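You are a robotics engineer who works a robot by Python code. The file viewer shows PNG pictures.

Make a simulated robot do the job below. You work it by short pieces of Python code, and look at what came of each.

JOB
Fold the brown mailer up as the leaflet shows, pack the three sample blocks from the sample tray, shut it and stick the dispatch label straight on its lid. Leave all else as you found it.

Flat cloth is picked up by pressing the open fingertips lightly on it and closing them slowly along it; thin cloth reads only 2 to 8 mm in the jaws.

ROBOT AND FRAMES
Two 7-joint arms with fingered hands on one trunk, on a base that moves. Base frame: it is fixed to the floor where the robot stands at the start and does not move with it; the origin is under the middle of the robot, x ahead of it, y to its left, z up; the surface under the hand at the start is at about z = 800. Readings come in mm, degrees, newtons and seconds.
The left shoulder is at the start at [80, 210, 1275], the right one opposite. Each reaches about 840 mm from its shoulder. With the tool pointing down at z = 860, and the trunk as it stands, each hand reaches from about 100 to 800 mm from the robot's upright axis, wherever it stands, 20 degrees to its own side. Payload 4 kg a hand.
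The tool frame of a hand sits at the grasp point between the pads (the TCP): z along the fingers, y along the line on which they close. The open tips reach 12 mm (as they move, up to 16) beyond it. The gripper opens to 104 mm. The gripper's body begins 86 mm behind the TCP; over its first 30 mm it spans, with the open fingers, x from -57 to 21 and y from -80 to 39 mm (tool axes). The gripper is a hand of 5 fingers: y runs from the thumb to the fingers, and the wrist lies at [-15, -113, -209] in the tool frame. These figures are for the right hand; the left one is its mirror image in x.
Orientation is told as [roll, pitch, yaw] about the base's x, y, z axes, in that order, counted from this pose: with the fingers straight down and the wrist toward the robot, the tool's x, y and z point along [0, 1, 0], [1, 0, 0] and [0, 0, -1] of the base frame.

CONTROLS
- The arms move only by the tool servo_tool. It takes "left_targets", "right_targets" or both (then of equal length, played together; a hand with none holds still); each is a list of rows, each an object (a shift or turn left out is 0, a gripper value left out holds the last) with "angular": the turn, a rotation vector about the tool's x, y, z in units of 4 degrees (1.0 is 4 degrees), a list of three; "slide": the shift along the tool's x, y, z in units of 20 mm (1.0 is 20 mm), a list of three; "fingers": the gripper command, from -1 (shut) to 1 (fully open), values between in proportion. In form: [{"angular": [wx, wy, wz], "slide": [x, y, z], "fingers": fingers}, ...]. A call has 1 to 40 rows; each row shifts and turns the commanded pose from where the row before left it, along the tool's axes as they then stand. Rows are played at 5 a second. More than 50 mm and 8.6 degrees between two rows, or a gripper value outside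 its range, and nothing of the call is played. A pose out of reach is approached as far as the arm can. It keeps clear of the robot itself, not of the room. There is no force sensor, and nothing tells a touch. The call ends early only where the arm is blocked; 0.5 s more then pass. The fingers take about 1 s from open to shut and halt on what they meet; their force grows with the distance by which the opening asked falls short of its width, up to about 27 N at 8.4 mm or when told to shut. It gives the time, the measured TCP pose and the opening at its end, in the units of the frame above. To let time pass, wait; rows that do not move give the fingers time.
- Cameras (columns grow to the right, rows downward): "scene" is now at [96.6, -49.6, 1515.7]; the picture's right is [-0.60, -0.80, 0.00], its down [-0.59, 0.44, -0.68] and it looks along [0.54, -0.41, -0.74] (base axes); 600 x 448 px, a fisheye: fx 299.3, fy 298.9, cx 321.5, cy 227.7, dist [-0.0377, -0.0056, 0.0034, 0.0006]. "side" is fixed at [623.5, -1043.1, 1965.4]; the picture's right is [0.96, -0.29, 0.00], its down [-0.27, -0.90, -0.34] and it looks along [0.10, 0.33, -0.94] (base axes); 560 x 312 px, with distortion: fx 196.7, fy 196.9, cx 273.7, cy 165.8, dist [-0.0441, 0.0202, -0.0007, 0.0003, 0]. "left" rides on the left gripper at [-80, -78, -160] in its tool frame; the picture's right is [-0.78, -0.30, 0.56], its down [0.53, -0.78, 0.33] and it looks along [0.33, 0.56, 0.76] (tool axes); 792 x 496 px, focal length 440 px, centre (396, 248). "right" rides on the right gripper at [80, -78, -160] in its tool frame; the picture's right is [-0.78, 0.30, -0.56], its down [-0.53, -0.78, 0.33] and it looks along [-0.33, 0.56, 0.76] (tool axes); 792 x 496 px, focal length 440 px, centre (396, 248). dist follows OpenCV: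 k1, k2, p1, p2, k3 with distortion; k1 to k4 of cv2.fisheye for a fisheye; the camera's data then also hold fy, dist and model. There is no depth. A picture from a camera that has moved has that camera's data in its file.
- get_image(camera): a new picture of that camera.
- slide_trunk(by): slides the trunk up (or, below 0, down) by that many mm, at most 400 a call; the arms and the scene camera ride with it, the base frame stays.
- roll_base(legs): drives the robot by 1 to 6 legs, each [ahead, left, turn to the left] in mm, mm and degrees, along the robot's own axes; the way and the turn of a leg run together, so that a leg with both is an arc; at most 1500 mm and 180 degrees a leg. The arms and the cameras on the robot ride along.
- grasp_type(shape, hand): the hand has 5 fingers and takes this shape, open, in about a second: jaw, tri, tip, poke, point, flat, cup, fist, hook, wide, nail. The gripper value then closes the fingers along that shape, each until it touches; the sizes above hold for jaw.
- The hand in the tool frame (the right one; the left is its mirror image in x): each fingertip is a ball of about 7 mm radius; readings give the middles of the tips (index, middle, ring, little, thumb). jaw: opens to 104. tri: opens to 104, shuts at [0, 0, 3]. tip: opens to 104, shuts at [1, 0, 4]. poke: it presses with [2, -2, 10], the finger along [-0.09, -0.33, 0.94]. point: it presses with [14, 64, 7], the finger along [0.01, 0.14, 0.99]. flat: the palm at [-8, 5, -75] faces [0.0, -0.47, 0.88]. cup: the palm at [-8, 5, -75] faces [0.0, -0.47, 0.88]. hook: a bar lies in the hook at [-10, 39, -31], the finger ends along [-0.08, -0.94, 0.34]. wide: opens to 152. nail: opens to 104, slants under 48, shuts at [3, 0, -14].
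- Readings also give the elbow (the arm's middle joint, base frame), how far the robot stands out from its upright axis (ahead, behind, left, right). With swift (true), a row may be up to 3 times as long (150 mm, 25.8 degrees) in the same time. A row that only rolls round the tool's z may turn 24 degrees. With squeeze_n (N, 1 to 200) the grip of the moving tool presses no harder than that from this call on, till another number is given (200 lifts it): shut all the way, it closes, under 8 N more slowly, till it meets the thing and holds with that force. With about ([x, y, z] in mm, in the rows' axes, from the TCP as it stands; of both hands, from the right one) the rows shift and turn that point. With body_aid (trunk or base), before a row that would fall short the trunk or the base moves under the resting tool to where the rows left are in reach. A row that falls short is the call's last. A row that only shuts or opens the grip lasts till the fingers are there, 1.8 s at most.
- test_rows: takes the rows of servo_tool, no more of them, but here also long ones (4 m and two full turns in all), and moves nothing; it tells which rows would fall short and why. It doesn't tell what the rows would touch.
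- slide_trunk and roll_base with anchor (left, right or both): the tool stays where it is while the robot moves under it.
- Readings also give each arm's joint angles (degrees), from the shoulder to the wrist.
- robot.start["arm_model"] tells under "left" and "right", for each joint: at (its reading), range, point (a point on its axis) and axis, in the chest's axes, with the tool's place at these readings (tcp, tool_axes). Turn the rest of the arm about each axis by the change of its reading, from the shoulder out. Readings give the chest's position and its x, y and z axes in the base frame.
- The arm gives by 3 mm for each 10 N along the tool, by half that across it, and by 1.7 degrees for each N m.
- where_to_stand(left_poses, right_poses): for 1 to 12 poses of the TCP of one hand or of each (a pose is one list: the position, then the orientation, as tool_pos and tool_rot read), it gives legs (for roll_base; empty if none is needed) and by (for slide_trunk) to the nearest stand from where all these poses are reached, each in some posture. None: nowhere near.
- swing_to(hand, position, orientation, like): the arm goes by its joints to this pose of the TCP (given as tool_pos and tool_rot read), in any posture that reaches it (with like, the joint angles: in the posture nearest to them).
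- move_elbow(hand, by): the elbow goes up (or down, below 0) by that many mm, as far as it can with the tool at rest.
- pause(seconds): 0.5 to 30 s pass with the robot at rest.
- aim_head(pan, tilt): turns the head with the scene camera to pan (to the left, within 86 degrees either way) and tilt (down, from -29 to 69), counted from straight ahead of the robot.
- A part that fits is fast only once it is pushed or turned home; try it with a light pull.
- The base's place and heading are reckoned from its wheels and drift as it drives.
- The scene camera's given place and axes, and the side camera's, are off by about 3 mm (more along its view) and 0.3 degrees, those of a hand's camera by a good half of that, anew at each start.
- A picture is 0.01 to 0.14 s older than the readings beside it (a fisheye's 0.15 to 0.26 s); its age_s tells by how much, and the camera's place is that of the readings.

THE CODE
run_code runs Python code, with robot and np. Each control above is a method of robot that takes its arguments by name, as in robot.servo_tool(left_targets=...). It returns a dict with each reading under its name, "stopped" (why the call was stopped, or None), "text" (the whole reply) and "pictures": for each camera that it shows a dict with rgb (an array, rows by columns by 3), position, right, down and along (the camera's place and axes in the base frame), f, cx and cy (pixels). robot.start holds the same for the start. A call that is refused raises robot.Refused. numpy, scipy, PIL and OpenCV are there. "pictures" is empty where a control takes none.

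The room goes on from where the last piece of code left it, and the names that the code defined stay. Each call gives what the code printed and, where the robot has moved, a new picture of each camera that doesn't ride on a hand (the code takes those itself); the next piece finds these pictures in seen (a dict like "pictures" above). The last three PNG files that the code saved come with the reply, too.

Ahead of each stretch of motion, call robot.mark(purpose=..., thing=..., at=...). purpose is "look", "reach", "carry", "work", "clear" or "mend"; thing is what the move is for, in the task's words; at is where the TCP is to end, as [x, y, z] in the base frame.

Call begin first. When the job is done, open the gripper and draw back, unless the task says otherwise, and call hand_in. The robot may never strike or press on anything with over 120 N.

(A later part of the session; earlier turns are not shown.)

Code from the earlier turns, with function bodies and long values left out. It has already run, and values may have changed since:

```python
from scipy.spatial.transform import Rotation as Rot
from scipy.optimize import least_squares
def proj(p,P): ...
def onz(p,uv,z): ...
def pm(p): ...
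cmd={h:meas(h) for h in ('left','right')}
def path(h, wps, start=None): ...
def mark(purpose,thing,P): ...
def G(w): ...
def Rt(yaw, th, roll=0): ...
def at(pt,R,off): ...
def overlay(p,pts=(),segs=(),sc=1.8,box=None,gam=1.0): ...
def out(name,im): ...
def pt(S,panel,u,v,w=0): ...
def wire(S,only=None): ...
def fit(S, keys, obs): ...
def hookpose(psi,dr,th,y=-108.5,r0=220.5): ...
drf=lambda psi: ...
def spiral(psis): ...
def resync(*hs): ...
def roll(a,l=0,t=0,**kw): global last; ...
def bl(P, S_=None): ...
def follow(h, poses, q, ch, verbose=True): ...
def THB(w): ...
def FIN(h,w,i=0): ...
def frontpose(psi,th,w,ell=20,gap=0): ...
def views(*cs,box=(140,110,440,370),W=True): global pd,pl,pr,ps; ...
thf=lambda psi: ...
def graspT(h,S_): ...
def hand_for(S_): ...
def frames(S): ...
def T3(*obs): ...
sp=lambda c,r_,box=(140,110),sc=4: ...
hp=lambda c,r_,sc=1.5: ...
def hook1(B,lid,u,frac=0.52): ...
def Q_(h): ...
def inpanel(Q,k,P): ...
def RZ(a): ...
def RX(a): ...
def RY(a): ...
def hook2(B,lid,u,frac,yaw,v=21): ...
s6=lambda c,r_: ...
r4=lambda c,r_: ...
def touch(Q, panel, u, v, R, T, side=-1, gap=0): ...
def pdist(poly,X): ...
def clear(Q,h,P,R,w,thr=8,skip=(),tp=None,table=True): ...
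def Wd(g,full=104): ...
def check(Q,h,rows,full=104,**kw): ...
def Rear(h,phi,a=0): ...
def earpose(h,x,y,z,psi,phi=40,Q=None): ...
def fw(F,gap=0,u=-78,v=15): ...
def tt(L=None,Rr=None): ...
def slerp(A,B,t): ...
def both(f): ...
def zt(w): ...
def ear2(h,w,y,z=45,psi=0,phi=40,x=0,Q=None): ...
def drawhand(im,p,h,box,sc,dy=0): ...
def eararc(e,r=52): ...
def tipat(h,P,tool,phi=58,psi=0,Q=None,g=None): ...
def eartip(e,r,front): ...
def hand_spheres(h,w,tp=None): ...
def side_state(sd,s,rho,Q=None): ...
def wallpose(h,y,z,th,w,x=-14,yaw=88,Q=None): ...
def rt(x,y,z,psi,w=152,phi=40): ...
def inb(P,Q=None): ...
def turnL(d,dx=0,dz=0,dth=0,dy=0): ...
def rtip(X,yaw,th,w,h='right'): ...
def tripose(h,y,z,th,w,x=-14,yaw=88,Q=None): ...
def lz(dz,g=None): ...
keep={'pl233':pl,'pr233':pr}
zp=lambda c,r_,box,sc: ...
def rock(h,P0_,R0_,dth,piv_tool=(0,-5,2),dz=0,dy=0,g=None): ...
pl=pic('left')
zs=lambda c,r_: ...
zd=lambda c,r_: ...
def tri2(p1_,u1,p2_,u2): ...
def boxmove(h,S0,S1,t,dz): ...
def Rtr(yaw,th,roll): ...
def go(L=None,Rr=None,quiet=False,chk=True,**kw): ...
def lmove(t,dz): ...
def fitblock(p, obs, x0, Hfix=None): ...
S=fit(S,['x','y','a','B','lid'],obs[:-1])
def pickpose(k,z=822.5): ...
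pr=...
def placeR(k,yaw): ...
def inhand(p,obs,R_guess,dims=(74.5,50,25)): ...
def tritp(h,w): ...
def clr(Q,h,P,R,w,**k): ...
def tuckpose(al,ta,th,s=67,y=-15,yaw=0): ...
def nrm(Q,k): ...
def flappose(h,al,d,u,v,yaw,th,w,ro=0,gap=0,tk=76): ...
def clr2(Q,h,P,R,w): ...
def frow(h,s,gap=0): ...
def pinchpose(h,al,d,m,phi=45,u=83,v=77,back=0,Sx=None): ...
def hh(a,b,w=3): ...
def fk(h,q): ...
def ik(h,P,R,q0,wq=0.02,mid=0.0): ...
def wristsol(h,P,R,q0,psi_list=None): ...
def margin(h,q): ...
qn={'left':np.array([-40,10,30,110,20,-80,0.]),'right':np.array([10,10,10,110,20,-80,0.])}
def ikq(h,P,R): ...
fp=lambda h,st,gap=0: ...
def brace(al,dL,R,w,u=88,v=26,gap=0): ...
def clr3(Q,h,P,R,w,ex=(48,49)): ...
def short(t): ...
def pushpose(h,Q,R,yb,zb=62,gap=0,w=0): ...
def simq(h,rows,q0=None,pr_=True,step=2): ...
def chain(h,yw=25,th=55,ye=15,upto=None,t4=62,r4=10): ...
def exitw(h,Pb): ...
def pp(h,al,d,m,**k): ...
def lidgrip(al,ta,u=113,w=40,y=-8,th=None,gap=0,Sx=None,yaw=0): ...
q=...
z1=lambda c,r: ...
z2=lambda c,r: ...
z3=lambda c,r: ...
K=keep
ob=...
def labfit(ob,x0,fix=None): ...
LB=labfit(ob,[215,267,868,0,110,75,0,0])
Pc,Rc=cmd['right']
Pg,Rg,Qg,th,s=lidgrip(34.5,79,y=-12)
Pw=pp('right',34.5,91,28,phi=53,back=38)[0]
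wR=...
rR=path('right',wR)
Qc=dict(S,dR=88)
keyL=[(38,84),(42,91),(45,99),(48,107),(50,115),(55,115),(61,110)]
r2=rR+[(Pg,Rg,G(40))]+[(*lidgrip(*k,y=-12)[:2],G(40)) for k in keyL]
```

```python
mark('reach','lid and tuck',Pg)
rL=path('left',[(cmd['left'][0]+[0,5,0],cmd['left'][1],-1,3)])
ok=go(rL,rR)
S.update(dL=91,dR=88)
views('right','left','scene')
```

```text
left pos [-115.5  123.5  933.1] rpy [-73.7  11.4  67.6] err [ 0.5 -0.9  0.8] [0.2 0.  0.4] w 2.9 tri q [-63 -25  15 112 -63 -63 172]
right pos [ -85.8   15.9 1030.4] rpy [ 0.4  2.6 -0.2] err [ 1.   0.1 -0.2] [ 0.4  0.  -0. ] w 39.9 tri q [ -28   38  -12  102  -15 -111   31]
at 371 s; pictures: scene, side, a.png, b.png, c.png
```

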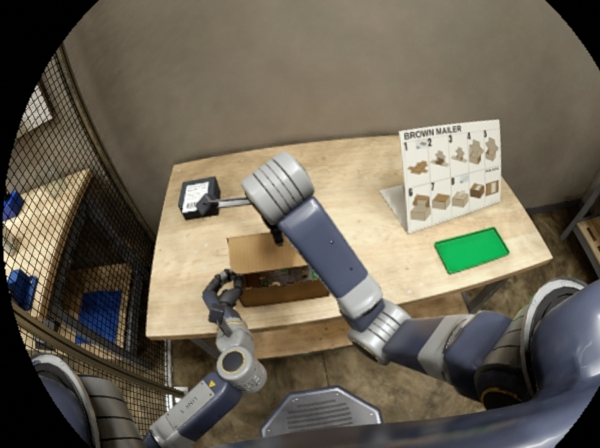

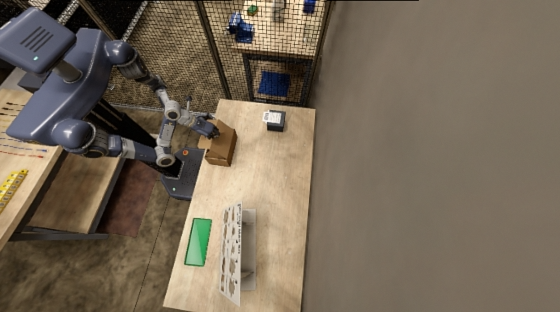

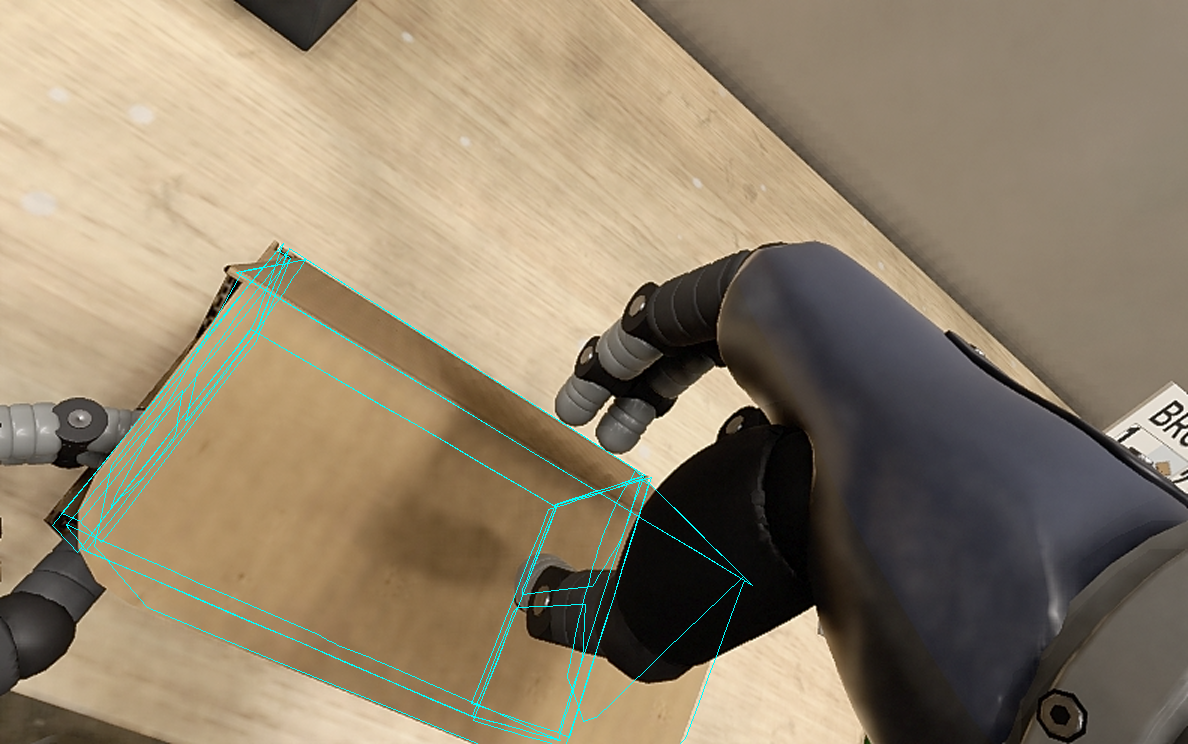

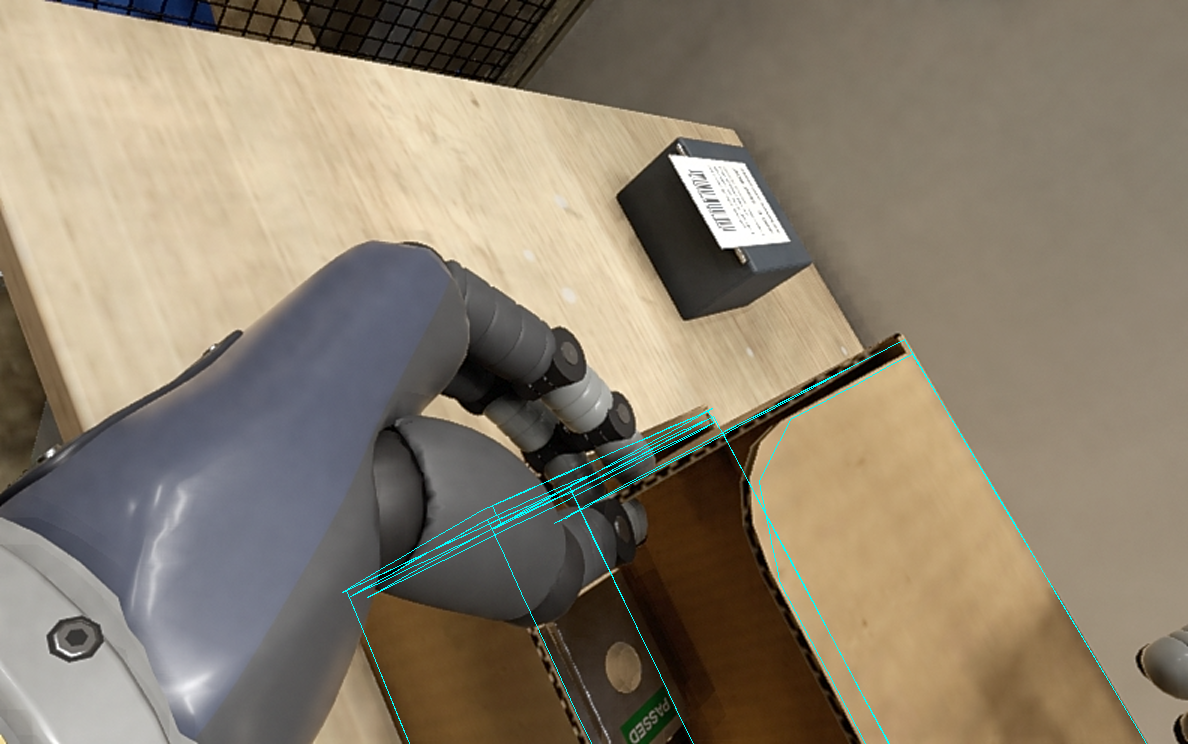

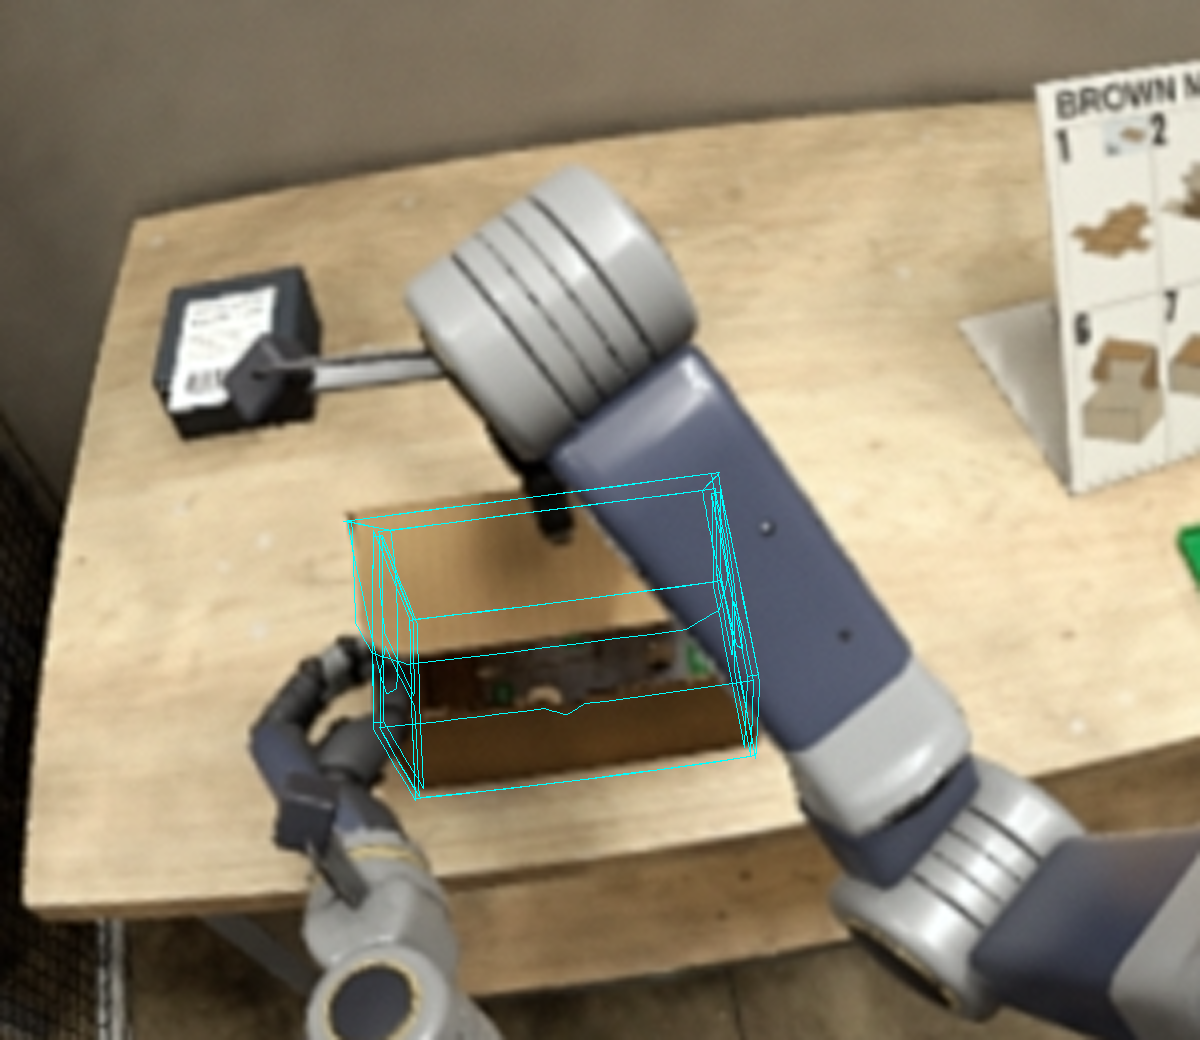

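```python
Pc,Rc=cmd['left']; Rlab=Rt(0,68,0)
Pw=pp('left',34.5,90,28,phi=53,back=36)[0]
Rm1=slerp(Rc,Rt(-40,40,0),0.12); Rm2=slerp(Rc,Rt(-40,40,0),0.5)
wL=[(Pc,Rc,G(24),20,2),(Pw+[0,2,2],Rm1,G(28),20),((-172,185,965),Rm2,G(34),25)]
rL=path('left',wL); Qc=dict(S,dL=88,tuck=79)
for P,R,g in rL: print(P.round(),round(Wd(g)),clr(Qc,'left',P,R,Wd(g),thr=14),hh((P,R,g),(Pg,Rg,0),36))
t_=tt(rL,None); print(t_)
if 'every' in t_:
    ok=go(None,path('right',[(Pg,Rg,G(40),8)]),quiet=True)
    mark('clear','left dust flap',wL[-1][0])
    ok=ok and go(rL,None)
    S.update(dL=88,tuck=79)
views('right','left','scene')
```

```text
[-116.  124.  932.] 12 {'eFL': ('middle', 11), 'dL': ('middle', -1), 'sL': ('middle', 6), 'tL': ('middle', 6), 'rL': ('middle', 7)} 95
[-116.  124.  932.] 24 {'eFL': ('middle', 12), 'dL': ('middle', 5), 'sL': ('middle', 6), 'tL': ('middle', 6), 'rL': ('middle', 9)} 95
[-133.  126.  939.] 26 {'dL': ('index', 8)} 97
[-150.  128.  946.] 28 {'dL': ('middle', 14)} 103
[-154.  138.  949.] 29 {} 113
[-157.  147.  952.] 30 {} 124
[-161.  157.  956.] 31 {} 135
[-165.  166.  959.] 32 {} 146
[-168.  176.  962.] 33 {} 157
[-172.  185.  965.] 34 {} 163
left hand would fall short: row 9, 10 (row 9: joint 7 at its end (1 is at the shoulder); short by 5.0 mm and 3.0 degrees; another posture of the arm reaches the last pose; with body_aid the robot looks for a place from which the rows are in reach)
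at 371 s; pictures: scene, side, a.png, b.png, c.png
```

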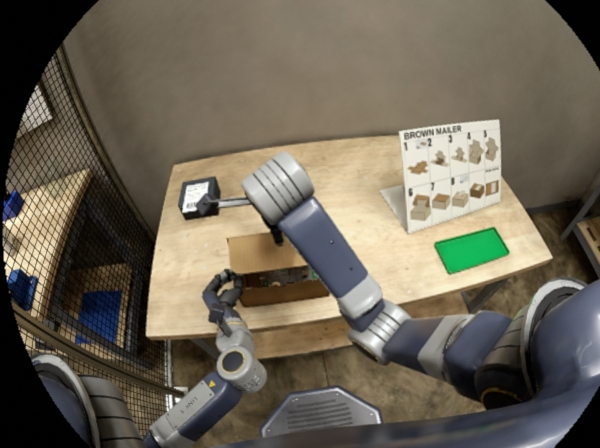

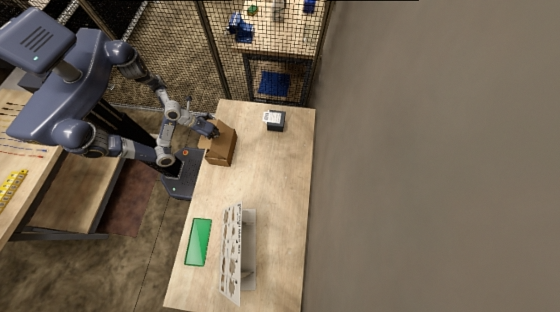

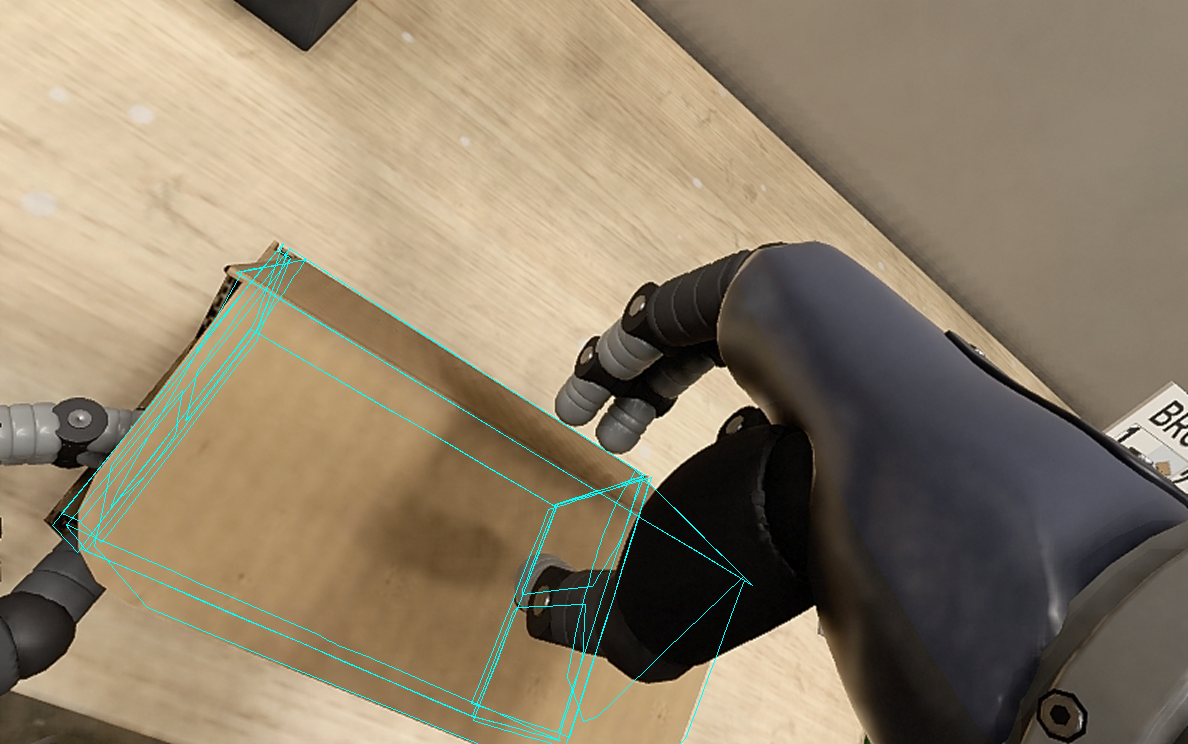

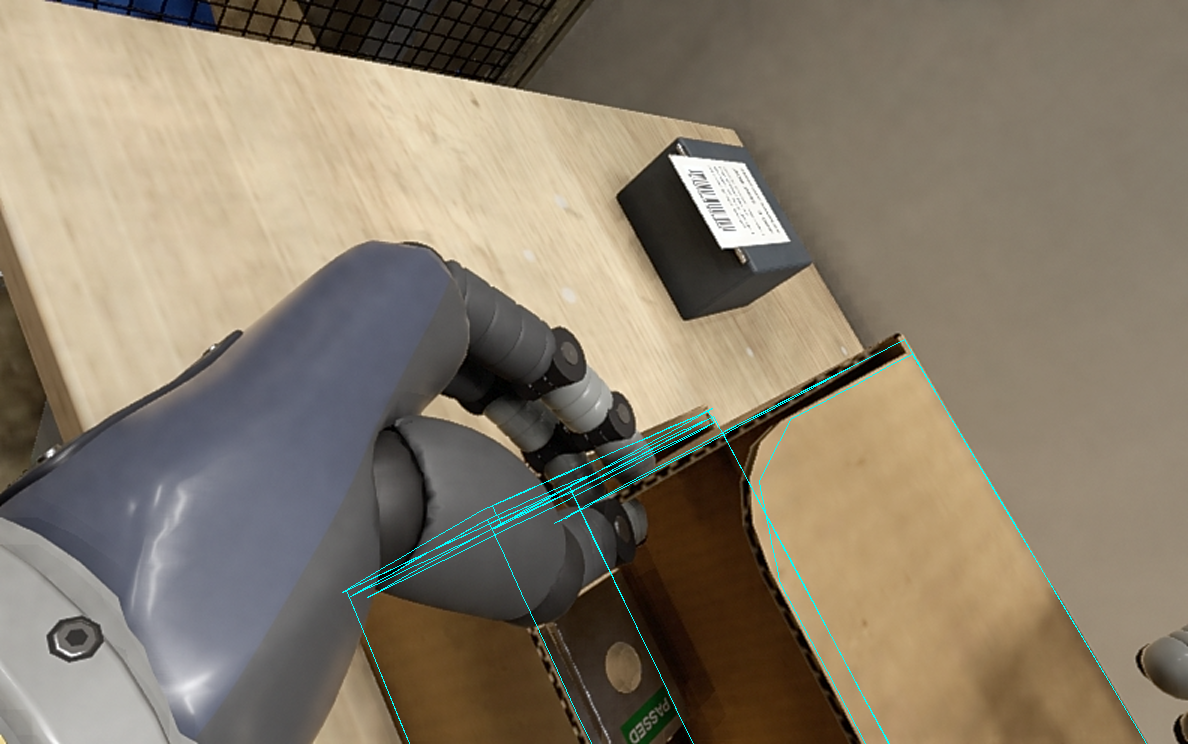

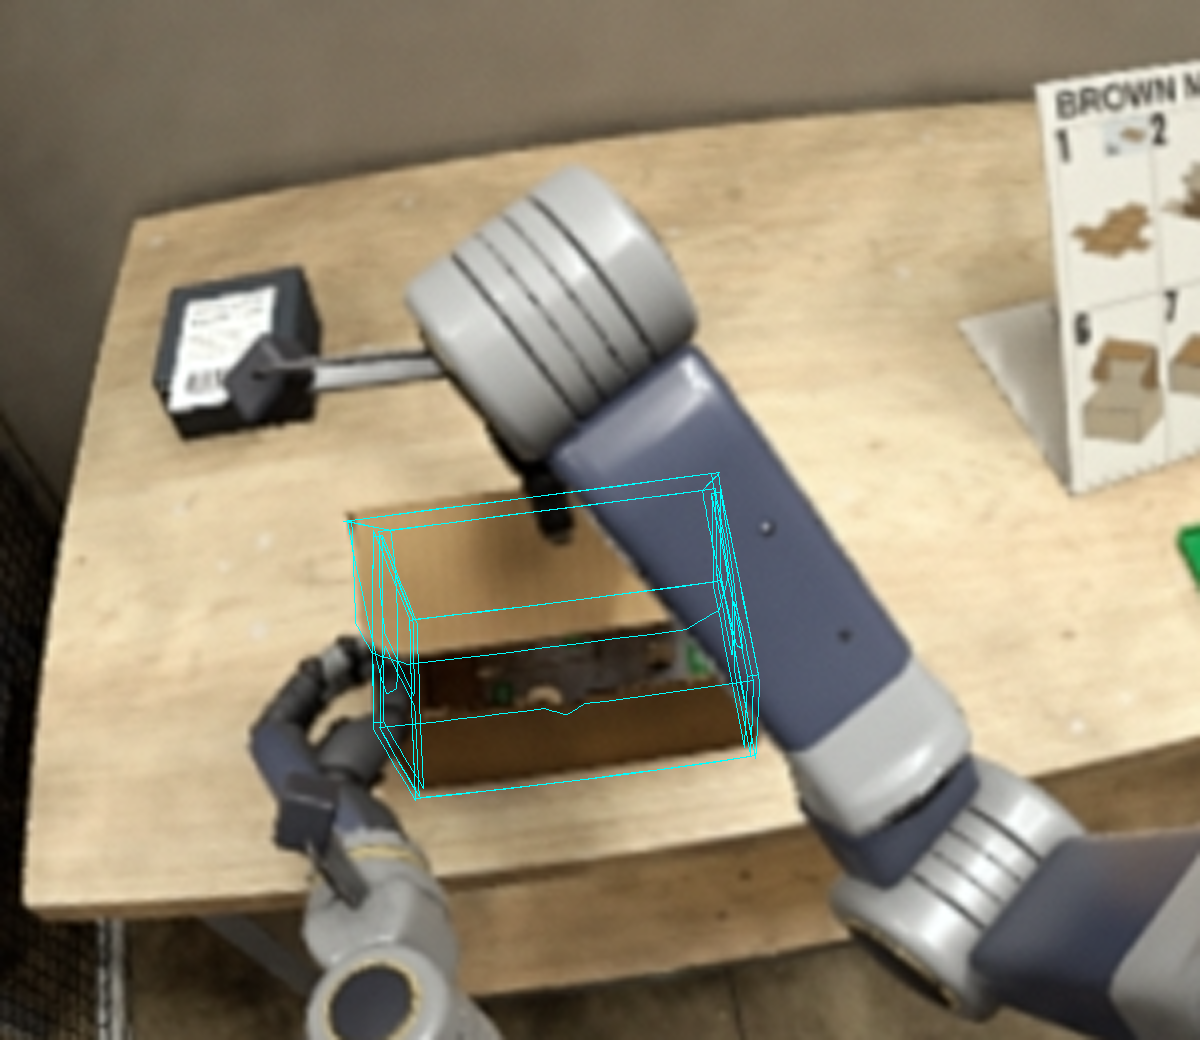

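```python
for Rt_,Pe in ((Rt(-60,14,0),(-150,200,985)),(Rt(-45,15,0),(-150,200,985)),(Rt(-30,20,0),(-150,200,985)),(Rt(-60,5,0),(-140,210,985))):
    wL=[(Pc,Rc,G(24),20,2),(Pw+[0,2,2],slerp(Rc,Rt_,0.15),G(28),20),((-165,165,968),slerp(Rc,Rt_,0.55),G(34),25),(Pe,Rt_,G(40),25)]
    rL=path('left',wL); r2=path('left',wL+[((-20,260,940),Rt(-15,35,0),G(30),50),((120,273,880),Rt(0,68,0),G(30),50)])
    print(len(rL),short(tt(rL,None)),'|',short(tt(r2,None)),[c for P,R,g in rL[4:] for c in [clr(Qc,'left',P,R,Wd(g),thr=14)] if c],min(hh(r,(Pg,Rg,0),36) for r in rL),min(hh(rL[-1],lidgrip(*k,y=-12),36) for k in keyL))
```

```text
20 every row is in reach | would fall short: row 31, 32 (row 31: joint 1 at its end (1 is at the shoulder); short by 21.0 mm and 5.0 degr [{'dL': ('middle', 12)}] 95 99
20 every row is in reach | would fall short: row 29, 30 (row 29: joint 1 at its end (1 is at the shoulder); short by 20.0 mm and 5.0 degr [{'dL': ('middle', 13)}] 95 99
18 every row is in reach | every row is in reach [{'dL': ('index', 14)}] 95 78
22 every row is in reach | would fall short: row 33, 34 (row 33: joint 1, 5 at its end (1 is at the shoulder); short by 27.0 mm and 6.0 d [{'dL': ('index', 12)}] 95 107
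at 371 s; pictures: scene, side
```

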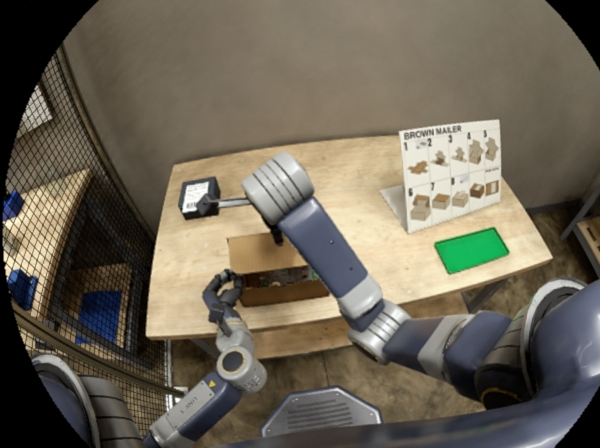

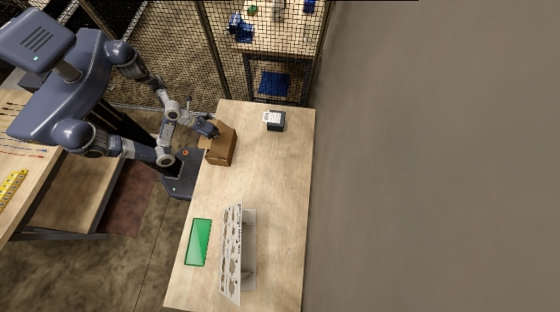

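```python
Rt_=Rt(-30,20,0); Pe=(-145,205,975)
wL=[(Pc,Rc,G(24),20,2),(Pw+[0,2,2],slerp(Rc,Rt_,0.15),G(28),20),((-165,165,968),slerp(Rc,Rt_,0.55),G(34),25),(Pe,Rt_,G(40),25)]
rL=path('left',wL); t_=tt(rL,None); print(t_)
if 'every' in t_:
    ok=go(None,path('right',[(Pg,Rg,G(40),8)]),quiet=True)
    mark('clear','left dust flap',wL[-1][0])
    ok=ok and go(rL,None)
    S.update(dL=88,tuck=79)
views('right','left','scene')
```

```text
every row is in reach
left pos [-143.1  203.7  974.5] rpy [ -0.1 -19.7 -30.1] err [ 1.9 -1.3 -0.5] [ 0.1  0.3 -0.1] w 39.1 tri q [-80 -66  66 126  53 -29   5]
right pos [ -86.2   15.4 1008.5] rpy [ 0.4  2.6 -0.2] err [ 0.6 -0.4 -0.1] [ 0.4  0.  -0. ] w 38.7 tri q [ -27   34  -12  102  -15 -108   32]
at 378 s; pictures: scene, side, a.png, b.png, c.png
```

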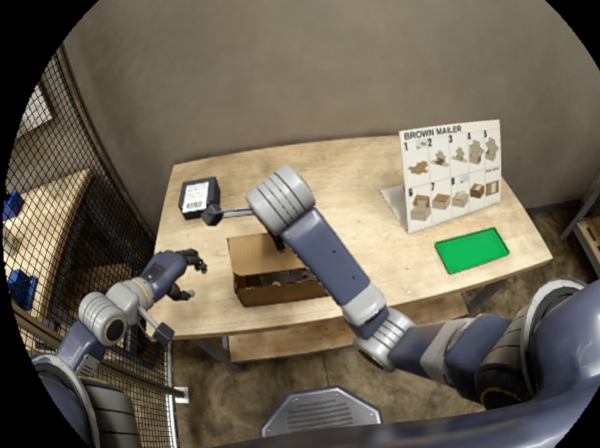

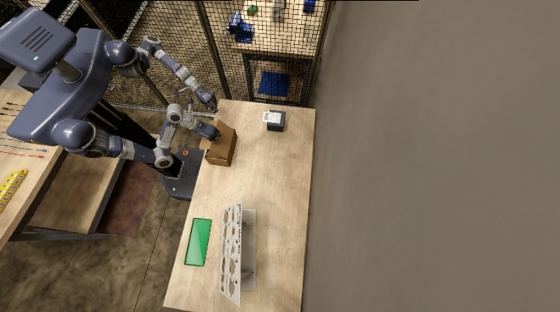

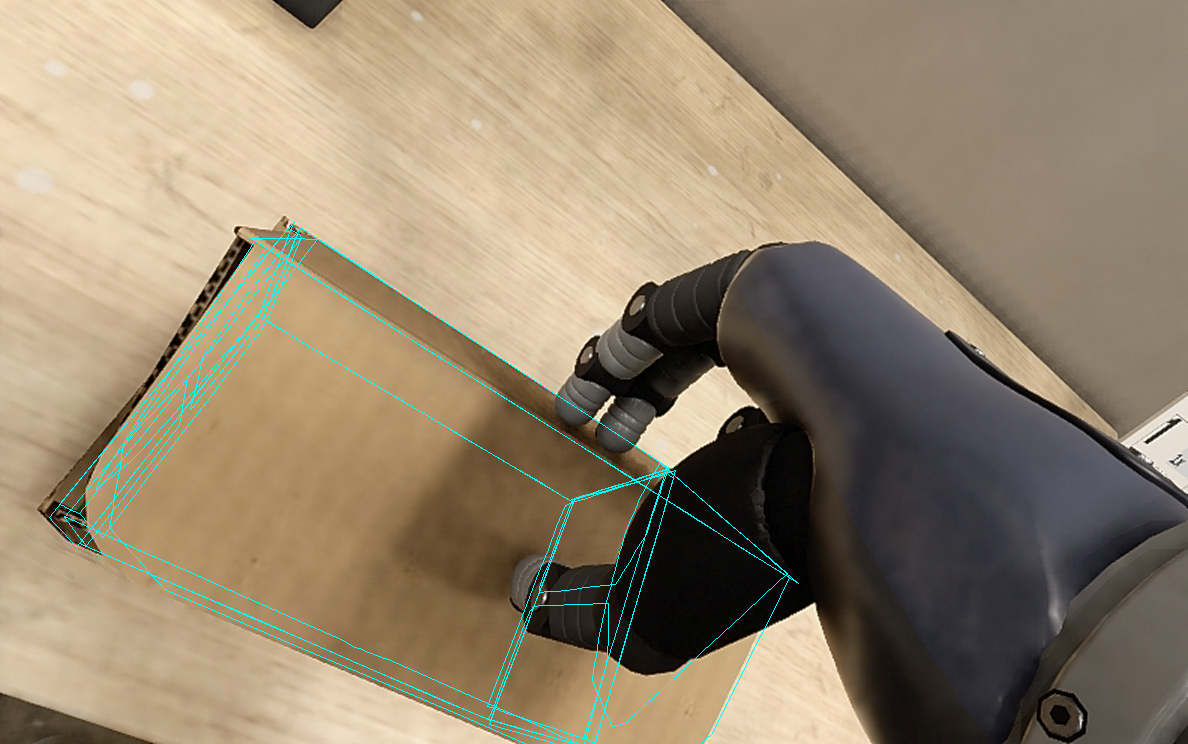

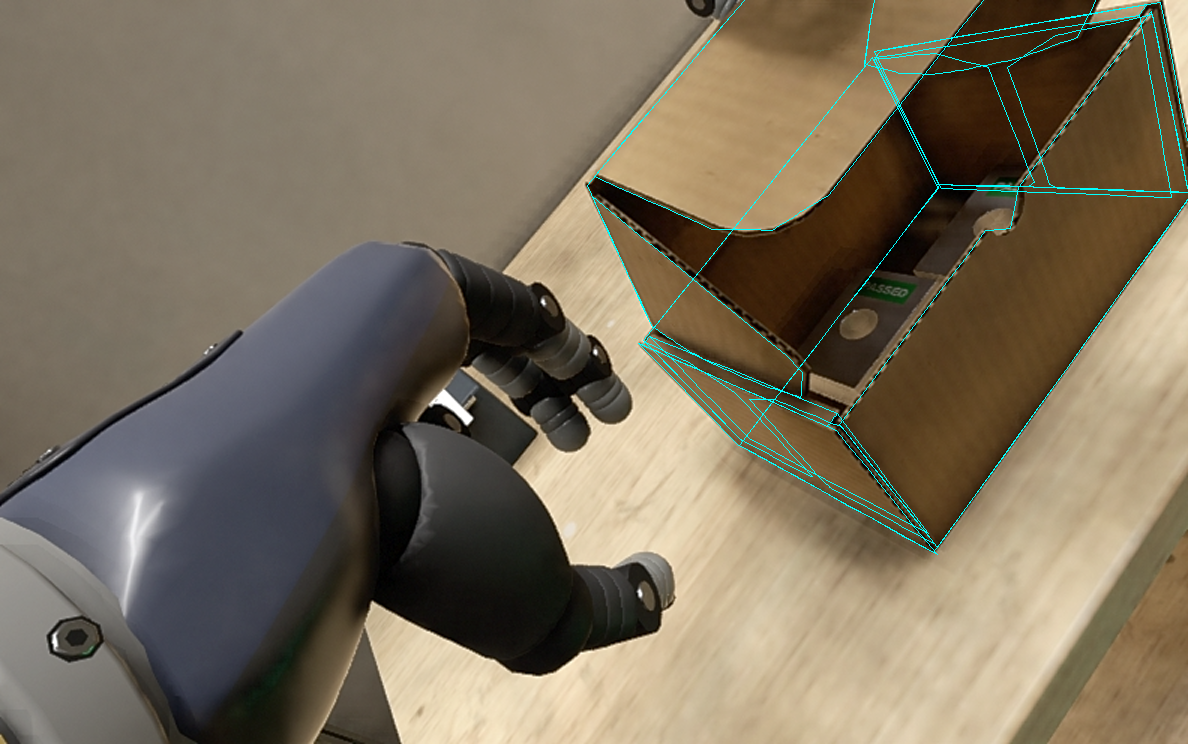

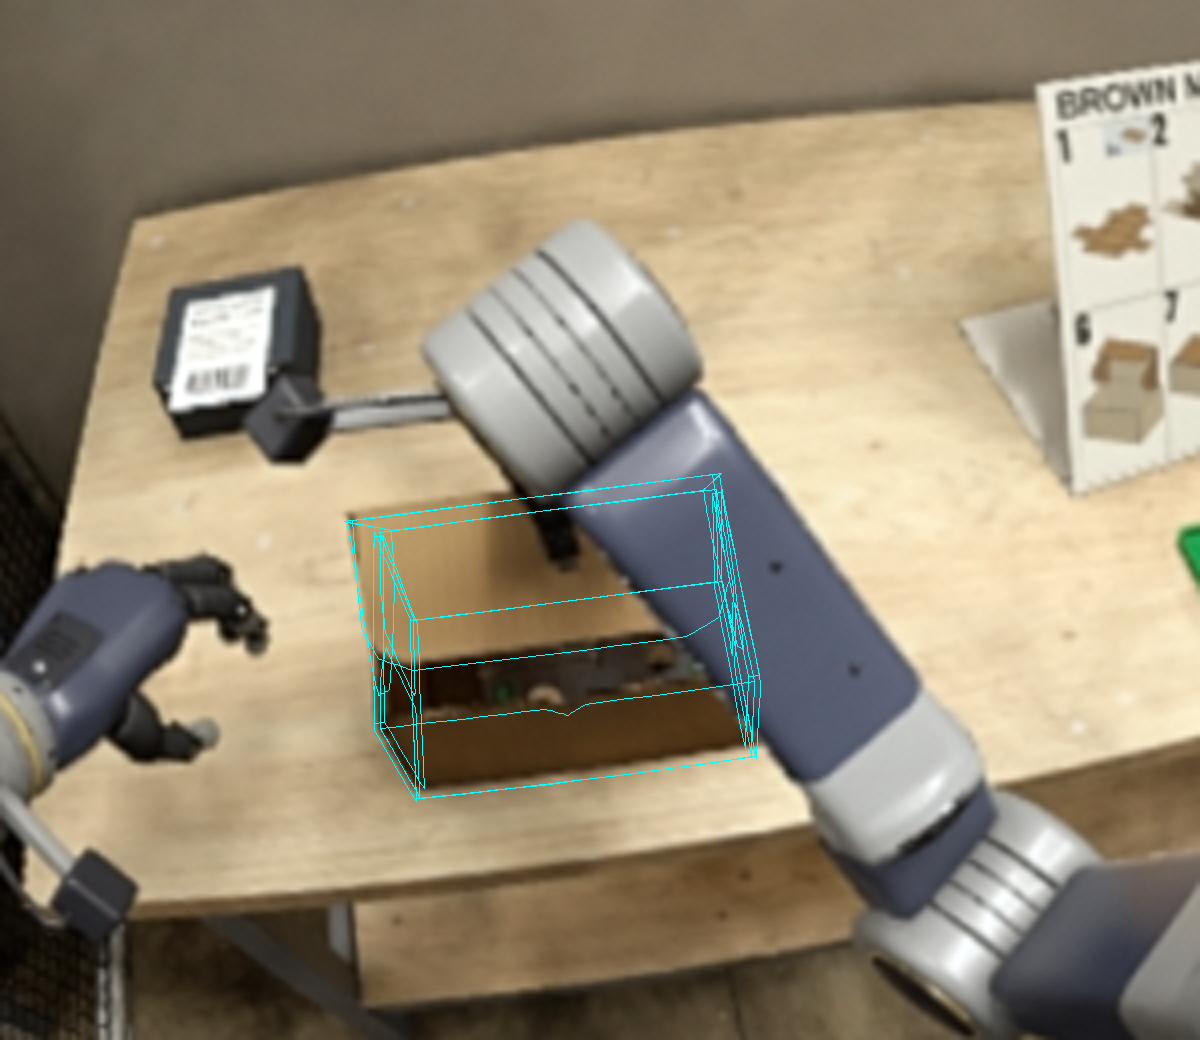

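```python
keyL=[(38,84),(42,91),(45,99),(47.5,106),(49.5,113)]
rR=path('right',[(*lidgrip(*k,y=-12)[:2],G(40),8) for k in keyL]); print(len(rR))
mark('work','lid, tuck into the front wall',lidgrip(61,110,y=-12)[0])
ok=go(None,rR)
S.update(lid=49.5,tuck=113)
views('right','left','scene')
```

```text
10
left pos [-144.9  204.9  974.6] rpy [ -0.1 -19.7 -30.1] err [ 0.1 -0.1 -0.4] [ 0.1  0.3 -0.1] w 39.1 tri q [-81 -67  66 126  53 -29   5]
right pos [-108.    16.7  971.9] rpy [  0.1 -41.9  -0.5] err [-1.9  0.8  2. ] [ 0.1  0.1 -0.2] w 40.4 tri q [-30  -3 -26 108 -70 -62  66]
at 380 s; pictures: scene, side, a.png, b.png, c.png
```

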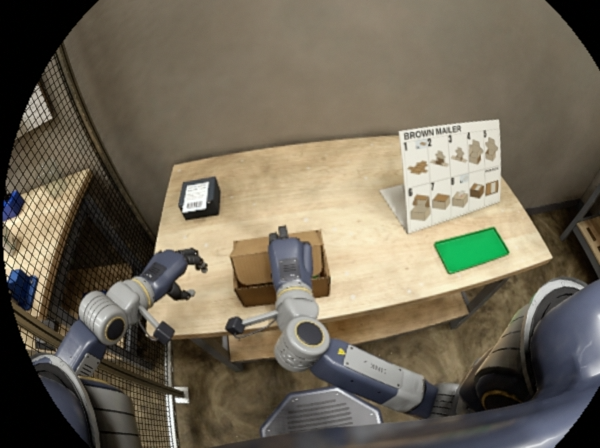

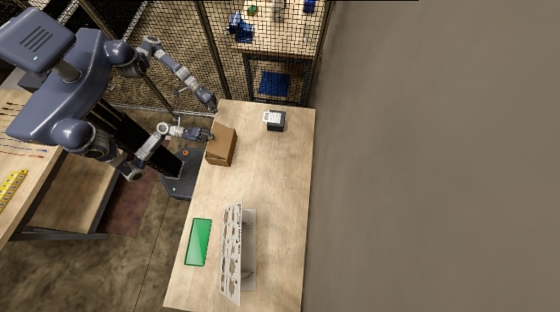

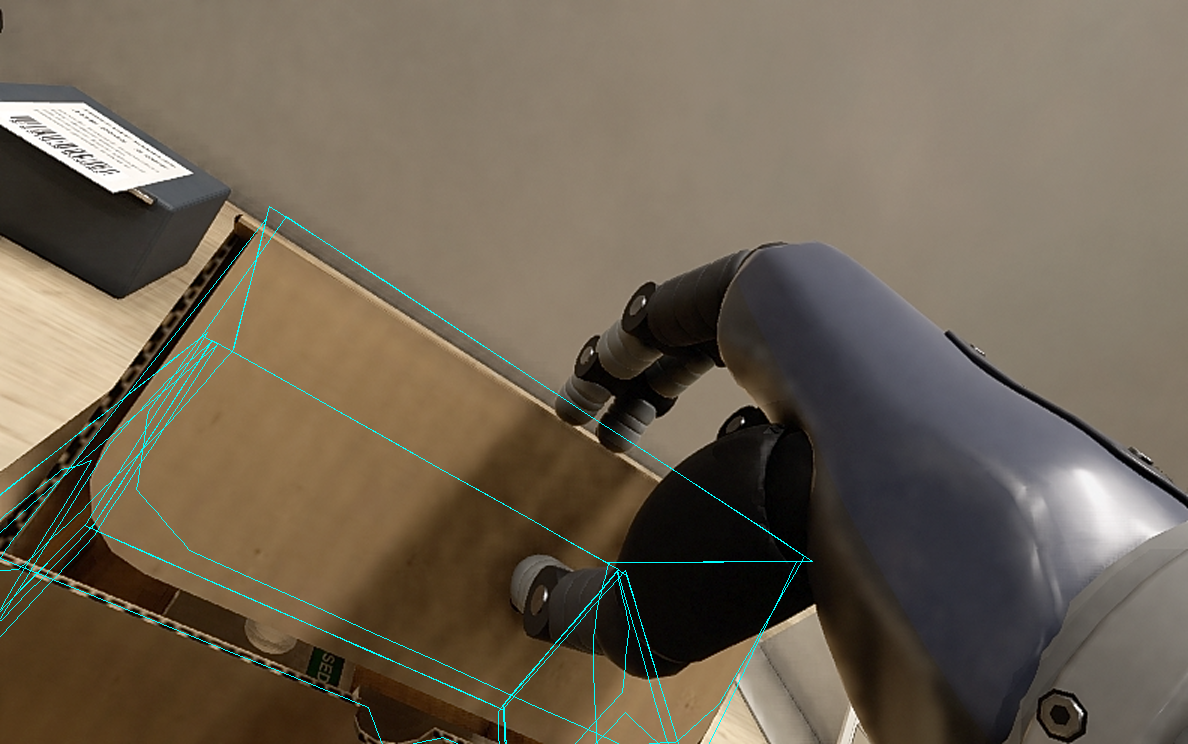

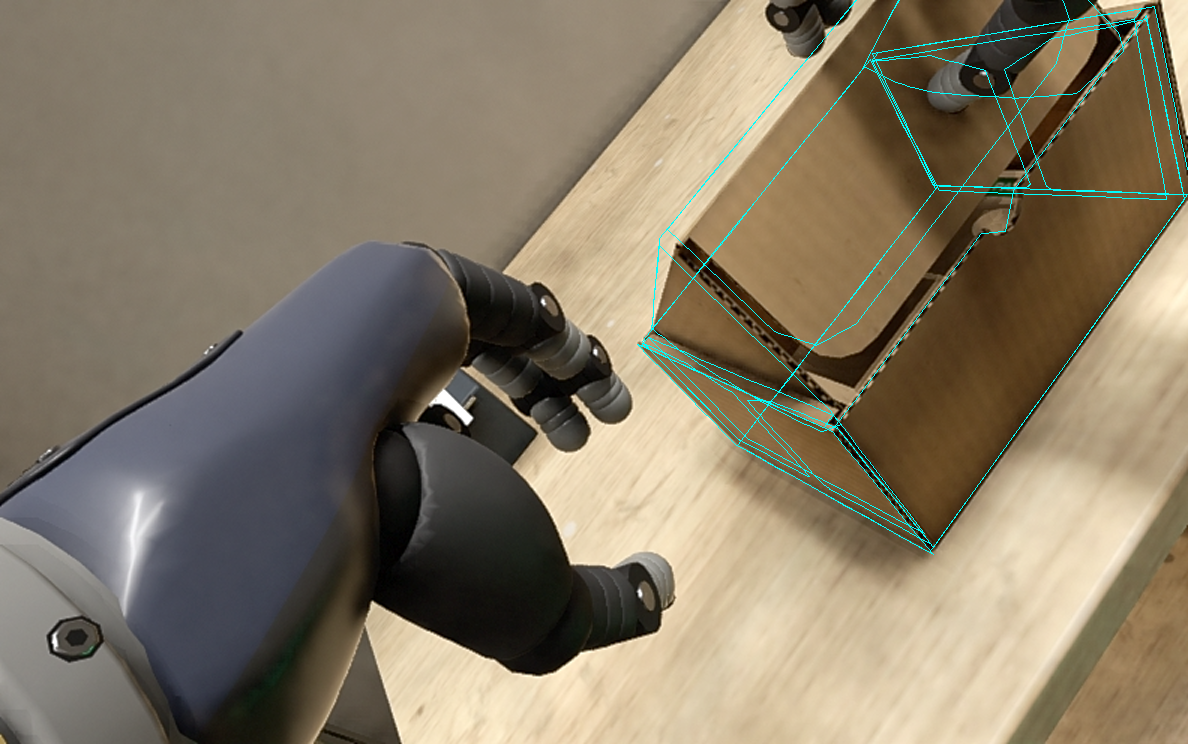

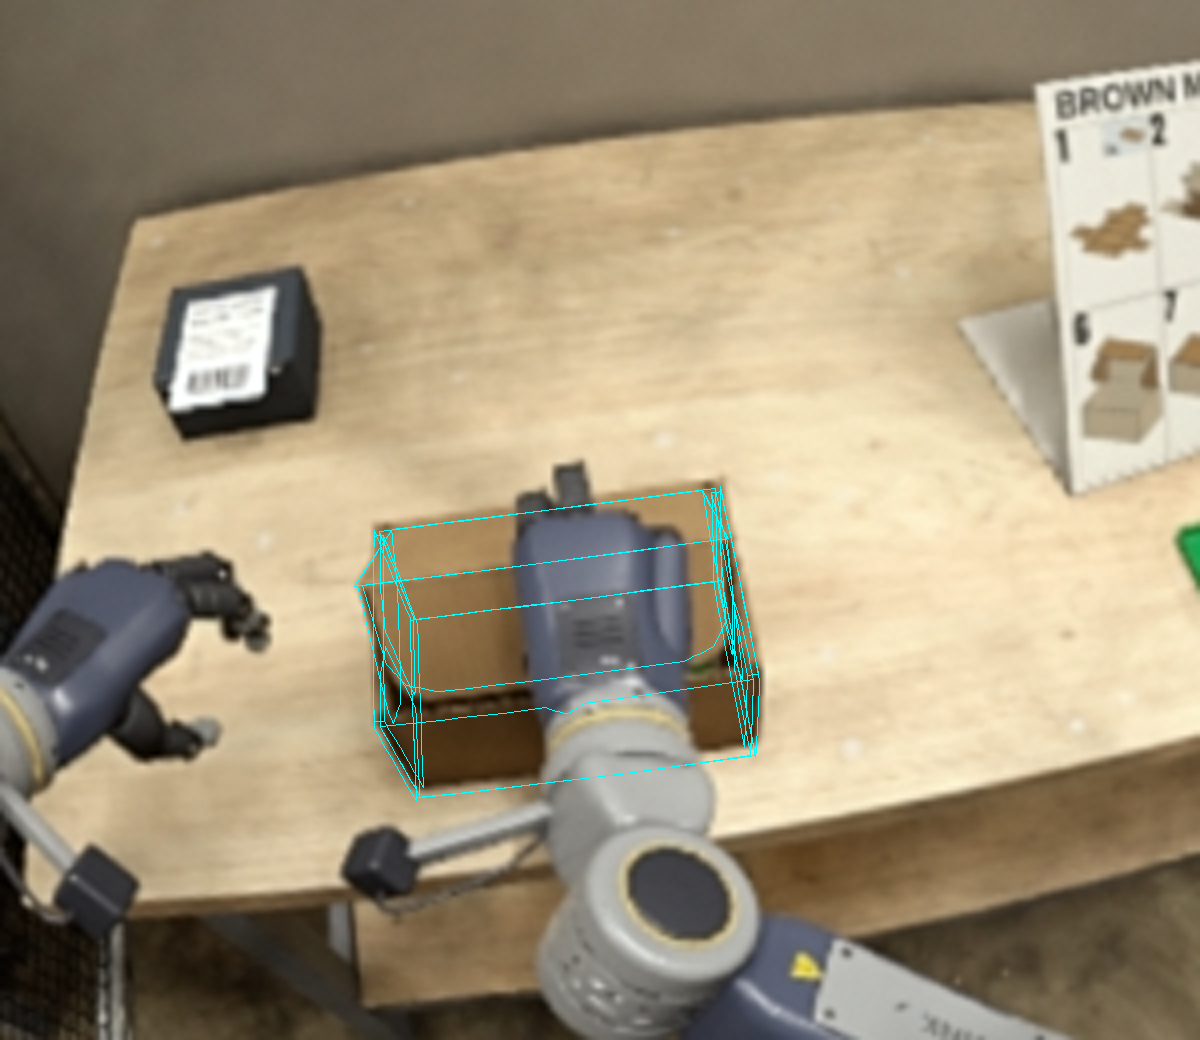

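```python
def yline(obs,x0):
    # a line along the box's y through blank (x,z): fit to edge pixels
    def res(v):
        o=[]
        for p,px in obs:
            a=proj(pm(p),bl([v[0],100,v[1]])); b=proj(pm(p),bl([v[0],-40,v[1]])); d=(b-a)/np.linalg.norm(b-a); o.append(np.cross(d,np.array(px)-a))
        return o
    s=least_squares(res,x0); return s.x.round(1),np.round(s.fun,1)
out('a.png',overlay(pl,sc=4,box=(420,0,720,300),gam=0.6)); out('b.png',overlay(pr,sc=4,box=(0,230,300,496),gam=0.6))
print('tuck edge',yline([(pl,hp(880,335)),(pl,hp(930,270)),(pl,hp(975,208)),(pr,hp(150,573)),(pr,hp(230,604)),(pr,hp(340,648))],[-60,105]))
print('wall top',yline([(pl,hp(870,388)),(pl,hp(930,305)),(pl,hp(1080,112)),(pr,hp(40,572)),(pr,hp(200,637)),(pr,hp(340,693))],[-67,102]))
print('crease',yline([(pl,hp(700,222)),(pl,hp(800,100)),(pl,hp(865,20)),(pr,hp(300,252)),(pr,hp(420,328)),(pr,hp(540,403))],[-40,180]))
```

```text
tuck edge (array([-73.5, 121.1]), array([ 0.2,  0.5, -0.7,  2. , -0.1, -2.2]))
wall top (array([-80. , 116.7]), array([ 0.3, -1.2,  1. ,  0.3,  0.2, -0.5]))
crease (array([-41.3, 187.3]), array([-0.1,  0.1, -0. ,  0.7,  0.1, -0.9]))
at 380 s; pictures: a.png, b.png
```

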